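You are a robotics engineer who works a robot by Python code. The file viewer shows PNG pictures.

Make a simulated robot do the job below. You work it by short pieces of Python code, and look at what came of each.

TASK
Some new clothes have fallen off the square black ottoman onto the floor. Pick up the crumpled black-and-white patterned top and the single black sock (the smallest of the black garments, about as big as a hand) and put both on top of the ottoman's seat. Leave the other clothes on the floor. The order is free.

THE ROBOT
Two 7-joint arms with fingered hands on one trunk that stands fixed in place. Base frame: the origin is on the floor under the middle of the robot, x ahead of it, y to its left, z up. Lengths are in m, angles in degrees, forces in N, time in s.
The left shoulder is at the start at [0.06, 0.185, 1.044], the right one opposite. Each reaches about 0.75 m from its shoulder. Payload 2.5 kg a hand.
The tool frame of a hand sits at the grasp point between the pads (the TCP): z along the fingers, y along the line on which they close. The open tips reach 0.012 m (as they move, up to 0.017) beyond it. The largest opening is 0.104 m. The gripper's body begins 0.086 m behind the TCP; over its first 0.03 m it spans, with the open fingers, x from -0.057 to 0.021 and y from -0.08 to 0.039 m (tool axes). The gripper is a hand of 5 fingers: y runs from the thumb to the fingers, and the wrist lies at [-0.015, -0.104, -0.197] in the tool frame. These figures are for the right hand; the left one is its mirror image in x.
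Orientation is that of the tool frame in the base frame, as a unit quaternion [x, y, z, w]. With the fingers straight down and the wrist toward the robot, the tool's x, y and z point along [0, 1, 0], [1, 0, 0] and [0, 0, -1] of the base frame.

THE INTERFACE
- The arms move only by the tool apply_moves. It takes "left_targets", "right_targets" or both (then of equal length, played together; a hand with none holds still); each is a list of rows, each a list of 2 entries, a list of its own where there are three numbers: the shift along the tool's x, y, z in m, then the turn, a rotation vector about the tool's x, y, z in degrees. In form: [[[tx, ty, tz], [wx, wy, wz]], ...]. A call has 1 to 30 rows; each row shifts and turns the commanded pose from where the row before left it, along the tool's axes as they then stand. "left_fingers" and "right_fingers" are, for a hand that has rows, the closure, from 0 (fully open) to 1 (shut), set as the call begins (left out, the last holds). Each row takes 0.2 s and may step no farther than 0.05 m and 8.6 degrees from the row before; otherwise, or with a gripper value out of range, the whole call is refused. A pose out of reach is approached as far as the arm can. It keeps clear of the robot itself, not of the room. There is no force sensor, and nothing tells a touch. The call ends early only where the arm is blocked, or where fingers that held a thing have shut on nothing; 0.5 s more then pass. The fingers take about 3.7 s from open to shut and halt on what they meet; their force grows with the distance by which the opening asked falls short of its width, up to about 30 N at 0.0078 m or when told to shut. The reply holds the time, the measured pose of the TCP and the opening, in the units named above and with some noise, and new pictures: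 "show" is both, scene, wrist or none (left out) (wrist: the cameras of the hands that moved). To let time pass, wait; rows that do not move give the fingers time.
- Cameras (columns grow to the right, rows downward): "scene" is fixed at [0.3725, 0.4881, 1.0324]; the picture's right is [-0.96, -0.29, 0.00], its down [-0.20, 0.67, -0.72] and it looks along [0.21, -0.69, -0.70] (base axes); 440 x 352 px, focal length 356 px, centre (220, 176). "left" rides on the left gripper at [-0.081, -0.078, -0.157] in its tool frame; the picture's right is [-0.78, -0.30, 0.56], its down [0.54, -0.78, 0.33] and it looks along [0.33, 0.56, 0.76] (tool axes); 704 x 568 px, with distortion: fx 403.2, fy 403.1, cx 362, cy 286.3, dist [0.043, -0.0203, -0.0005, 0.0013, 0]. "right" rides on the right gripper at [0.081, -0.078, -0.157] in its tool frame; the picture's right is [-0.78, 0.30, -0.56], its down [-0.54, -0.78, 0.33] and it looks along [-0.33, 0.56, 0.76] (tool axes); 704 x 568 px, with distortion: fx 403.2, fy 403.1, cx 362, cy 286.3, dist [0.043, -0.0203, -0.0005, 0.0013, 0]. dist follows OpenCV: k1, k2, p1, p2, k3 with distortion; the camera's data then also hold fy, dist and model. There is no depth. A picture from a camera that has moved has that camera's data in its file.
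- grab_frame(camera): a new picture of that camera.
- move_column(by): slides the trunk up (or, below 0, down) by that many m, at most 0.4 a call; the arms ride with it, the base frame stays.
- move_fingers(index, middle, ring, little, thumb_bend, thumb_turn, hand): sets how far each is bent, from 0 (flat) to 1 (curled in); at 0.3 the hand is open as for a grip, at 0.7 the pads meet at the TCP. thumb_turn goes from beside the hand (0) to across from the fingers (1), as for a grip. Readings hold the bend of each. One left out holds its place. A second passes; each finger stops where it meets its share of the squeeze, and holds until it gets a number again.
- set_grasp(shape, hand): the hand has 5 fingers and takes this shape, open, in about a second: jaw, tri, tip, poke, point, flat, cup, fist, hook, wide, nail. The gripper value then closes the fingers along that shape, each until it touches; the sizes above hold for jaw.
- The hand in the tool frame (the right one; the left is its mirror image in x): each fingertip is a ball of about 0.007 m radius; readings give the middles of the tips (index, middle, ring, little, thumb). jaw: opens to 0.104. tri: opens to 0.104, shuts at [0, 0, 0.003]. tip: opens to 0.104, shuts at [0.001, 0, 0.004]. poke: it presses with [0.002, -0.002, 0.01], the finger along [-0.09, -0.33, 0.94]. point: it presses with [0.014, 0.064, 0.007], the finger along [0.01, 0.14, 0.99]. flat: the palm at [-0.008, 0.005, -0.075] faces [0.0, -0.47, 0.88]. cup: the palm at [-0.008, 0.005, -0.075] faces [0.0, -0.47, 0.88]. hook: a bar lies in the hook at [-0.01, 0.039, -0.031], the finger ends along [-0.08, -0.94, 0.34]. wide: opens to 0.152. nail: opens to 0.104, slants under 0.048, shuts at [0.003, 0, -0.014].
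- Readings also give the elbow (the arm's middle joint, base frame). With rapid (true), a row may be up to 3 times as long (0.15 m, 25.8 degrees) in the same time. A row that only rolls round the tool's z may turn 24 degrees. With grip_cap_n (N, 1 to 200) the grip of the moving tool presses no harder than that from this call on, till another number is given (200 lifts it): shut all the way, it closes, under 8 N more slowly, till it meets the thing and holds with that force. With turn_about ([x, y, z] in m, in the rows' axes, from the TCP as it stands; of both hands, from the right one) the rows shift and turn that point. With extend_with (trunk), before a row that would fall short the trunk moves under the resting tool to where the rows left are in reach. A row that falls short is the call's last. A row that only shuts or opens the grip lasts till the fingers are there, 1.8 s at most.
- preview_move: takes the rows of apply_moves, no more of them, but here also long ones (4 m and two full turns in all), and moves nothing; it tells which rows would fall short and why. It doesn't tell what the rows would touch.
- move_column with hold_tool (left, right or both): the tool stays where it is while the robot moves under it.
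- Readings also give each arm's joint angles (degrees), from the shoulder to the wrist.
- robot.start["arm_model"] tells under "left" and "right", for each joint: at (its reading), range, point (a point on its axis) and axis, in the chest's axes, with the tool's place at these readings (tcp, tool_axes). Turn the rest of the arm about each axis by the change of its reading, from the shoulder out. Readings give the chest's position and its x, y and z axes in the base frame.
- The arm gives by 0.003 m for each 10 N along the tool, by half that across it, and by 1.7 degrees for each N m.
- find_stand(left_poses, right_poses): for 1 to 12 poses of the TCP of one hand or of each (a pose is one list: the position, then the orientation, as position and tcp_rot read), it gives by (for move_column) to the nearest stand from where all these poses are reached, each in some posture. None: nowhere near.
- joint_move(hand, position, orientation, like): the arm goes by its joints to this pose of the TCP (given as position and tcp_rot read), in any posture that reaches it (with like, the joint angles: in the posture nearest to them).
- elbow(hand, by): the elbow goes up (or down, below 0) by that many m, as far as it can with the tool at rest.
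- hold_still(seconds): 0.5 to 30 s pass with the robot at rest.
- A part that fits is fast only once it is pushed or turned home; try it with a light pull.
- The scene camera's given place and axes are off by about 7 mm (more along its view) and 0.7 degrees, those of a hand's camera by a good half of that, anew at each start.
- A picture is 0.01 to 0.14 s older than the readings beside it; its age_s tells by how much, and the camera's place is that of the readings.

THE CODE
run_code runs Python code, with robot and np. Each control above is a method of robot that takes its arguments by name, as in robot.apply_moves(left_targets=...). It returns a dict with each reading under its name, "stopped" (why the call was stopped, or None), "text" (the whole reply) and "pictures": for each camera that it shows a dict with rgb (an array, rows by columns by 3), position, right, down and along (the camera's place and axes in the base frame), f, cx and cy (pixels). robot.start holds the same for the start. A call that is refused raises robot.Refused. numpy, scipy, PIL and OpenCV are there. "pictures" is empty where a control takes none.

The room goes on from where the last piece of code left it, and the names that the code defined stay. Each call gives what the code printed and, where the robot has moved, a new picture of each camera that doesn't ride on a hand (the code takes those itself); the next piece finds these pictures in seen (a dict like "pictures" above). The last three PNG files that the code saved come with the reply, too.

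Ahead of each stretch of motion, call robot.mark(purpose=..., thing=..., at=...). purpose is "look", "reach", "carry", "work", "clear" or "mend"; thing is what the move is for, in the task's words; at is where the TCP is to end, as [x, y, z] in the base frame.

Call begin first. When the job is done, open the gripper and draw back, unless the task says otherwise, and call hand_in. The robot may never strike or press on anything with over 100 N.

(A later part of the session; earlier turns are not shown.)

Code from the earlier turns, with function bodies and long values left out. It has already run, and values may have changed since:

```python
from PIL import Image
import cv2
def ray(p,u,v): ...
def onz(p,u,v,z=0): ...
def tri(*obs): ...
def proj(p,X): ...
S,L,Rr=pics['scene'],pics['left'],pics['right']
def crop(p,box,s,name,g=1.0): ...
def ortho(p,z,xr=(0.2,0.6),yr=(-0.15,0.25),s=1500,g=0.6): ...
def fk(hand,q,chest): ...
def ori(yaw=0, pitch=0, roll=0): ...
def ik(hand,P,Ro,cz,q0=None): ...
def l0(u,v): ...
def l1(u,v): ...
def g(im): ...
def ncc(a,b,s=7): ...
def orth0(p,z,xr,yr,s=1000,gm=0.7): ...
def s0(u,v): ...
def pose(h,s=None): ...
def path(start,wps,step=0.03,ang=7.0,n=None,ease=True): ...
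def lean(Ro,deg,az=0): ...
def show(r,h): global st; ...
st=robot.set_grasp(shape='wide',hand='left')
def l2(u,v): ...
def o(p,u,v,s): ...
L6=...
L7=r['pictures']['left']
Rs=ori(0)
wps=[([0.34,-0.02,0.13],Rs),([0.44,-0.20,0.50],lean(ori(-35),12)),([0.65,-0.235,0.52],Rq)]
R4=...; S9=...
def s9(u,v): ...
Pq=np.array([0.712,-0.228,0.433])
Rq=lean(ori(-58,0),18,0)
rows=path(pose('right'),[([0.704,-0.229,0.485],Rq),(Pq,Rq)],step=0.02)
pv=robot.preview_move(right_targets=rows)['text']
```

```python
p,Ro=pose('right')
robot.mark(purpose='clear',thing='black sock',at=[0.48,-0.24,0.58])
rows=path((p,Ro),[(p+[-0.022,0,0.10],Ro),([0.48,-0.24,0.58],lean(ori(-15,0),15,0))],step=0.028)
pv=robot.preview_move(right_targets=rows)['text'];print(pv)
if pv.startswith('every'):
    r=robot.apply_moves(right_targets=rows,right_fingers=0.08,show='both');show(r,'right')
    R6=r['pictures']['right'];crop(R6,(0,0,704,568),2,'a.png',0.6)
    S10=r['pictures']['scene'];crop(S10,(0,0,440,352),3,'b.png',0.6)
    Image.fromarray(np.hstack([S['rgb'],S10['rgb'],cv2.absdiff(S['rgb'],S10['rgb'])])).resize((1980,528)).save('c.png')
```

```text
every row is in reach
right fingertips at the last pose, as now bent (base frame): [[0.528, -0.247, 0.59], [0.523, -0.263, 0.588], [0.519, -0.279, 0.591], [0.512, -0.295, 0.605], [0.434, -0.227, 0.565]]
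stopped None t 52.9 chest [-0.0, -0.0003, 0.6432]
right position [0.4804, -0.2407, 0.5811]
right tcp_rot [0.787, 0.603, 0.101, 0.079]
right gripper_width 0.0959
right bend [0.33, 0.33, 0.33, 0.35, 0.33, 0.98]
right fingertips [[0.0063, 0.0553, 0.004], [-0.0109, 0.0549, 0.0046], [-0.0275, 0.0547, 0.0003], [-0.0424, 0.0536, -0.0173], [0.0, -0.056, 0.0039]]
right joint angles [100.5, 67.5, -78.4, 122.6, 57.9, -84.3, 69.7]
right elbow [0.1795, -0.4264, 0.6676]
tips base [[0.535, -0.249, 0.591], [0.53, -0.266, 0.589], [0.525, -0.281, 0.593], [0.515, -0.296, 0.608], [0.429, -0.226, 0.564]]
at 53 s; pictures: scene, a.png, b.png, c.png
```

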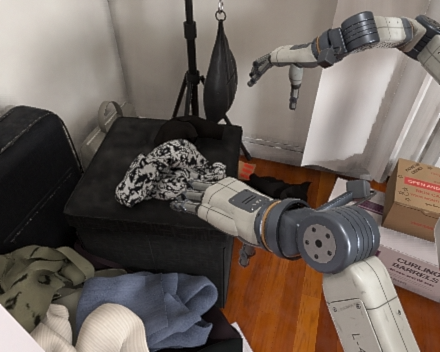

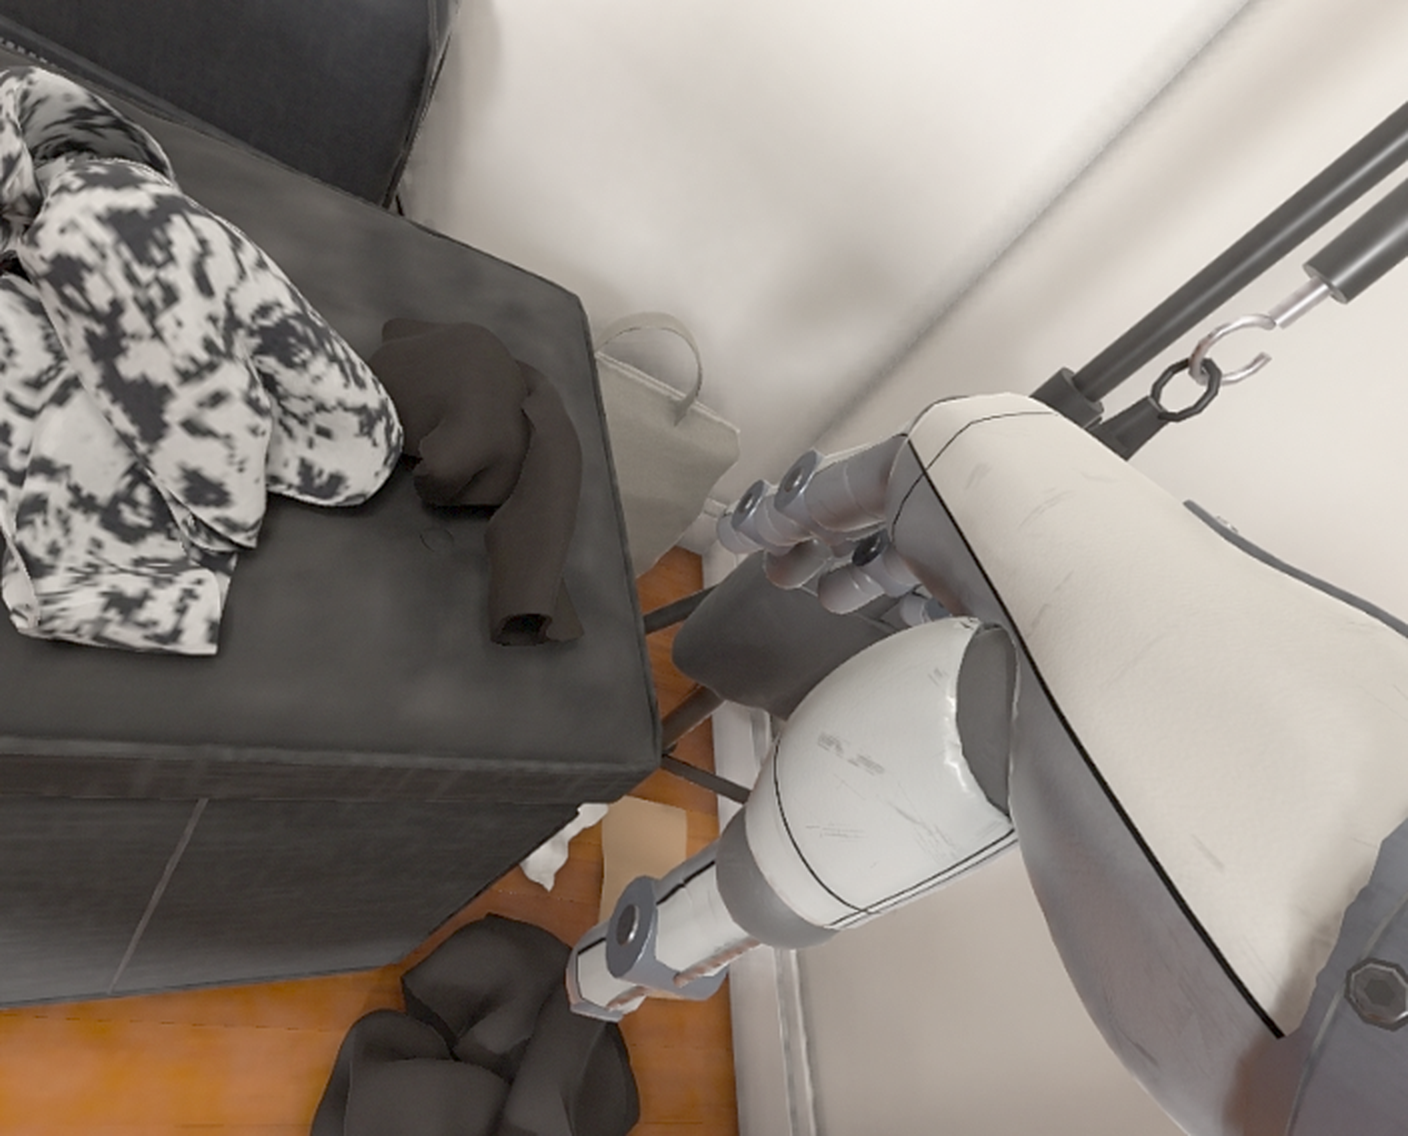

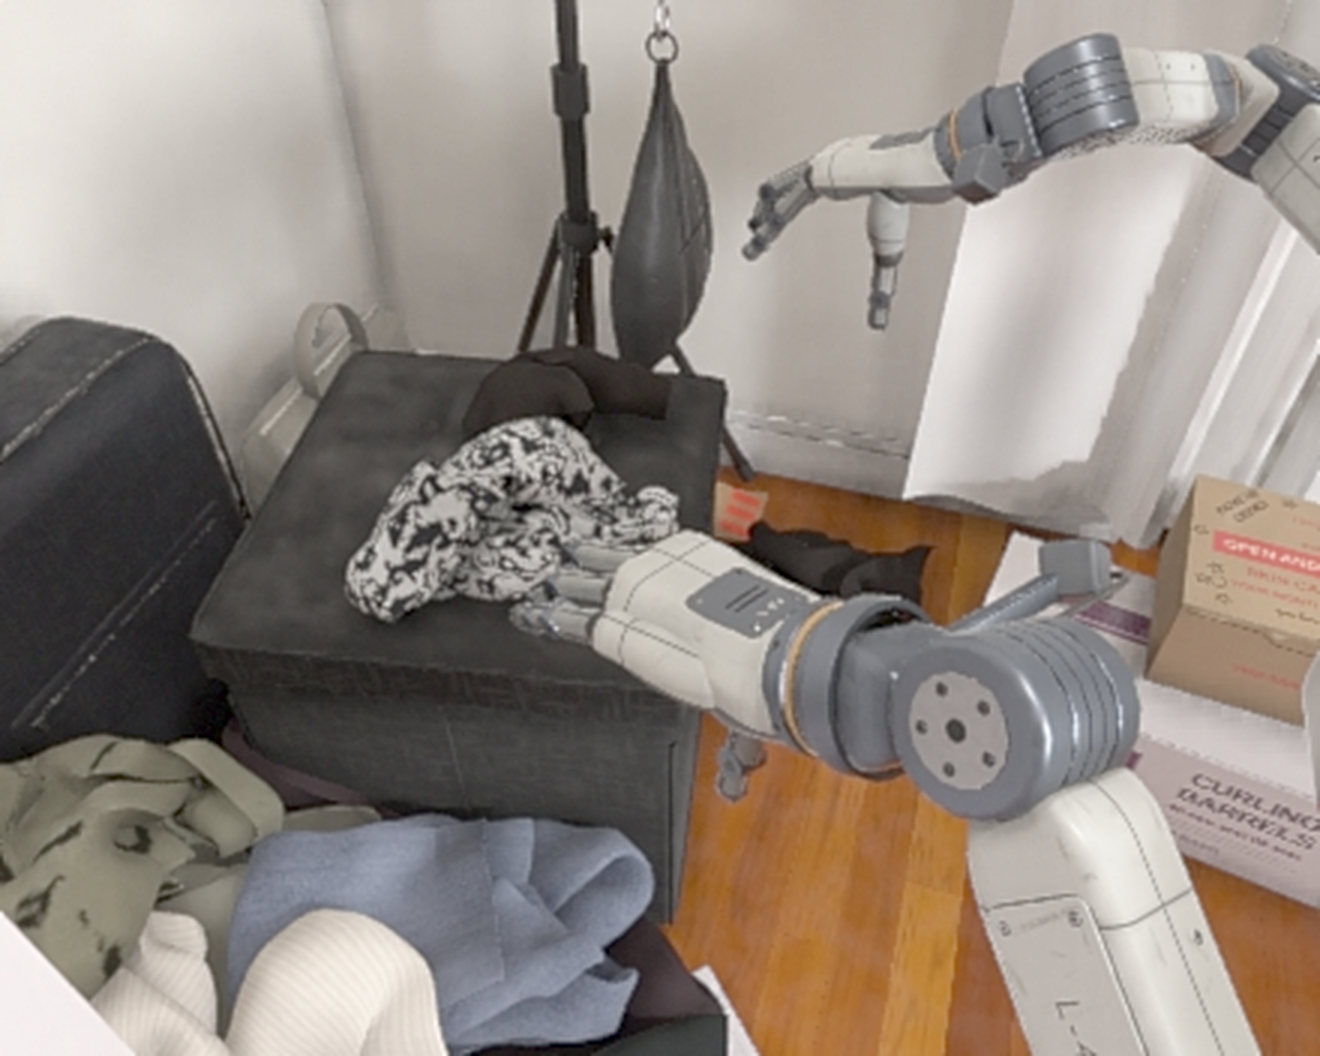

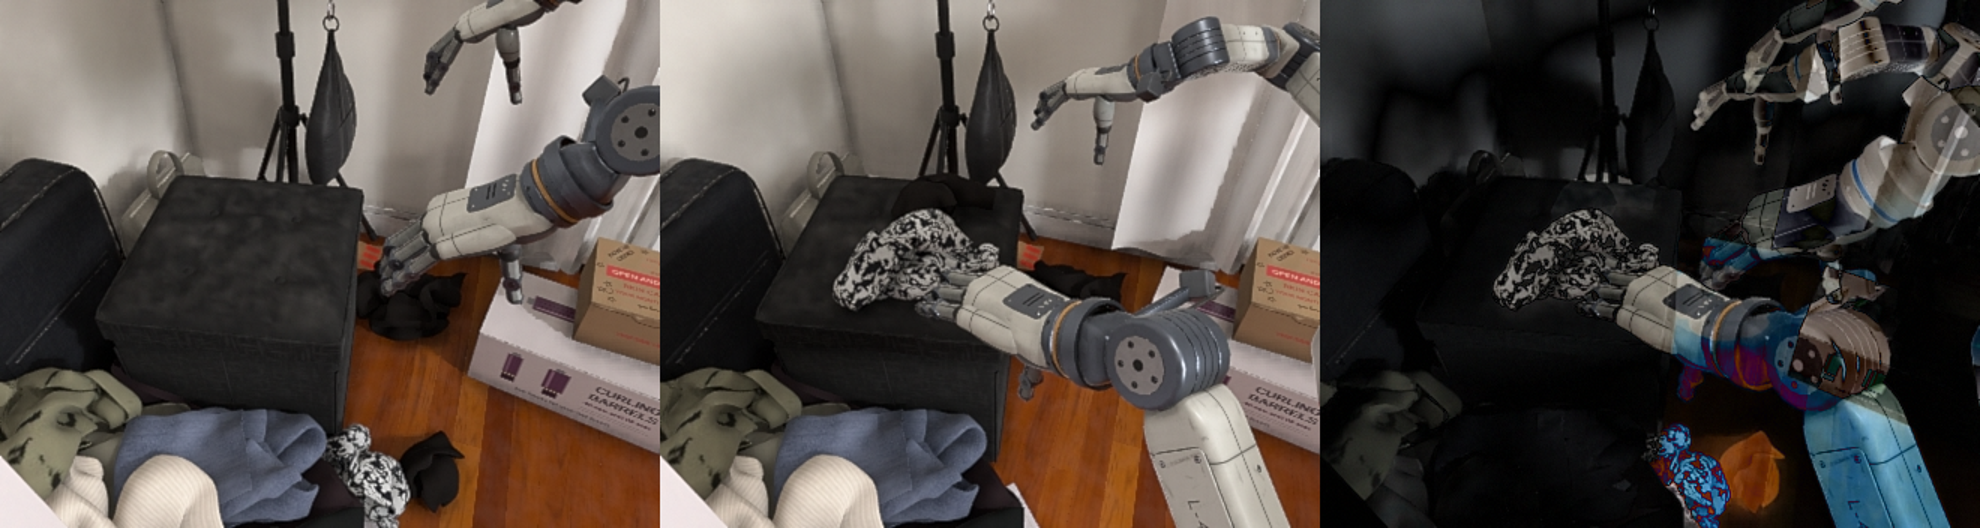

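Request:
hand_in()

```text
Handed in.
```

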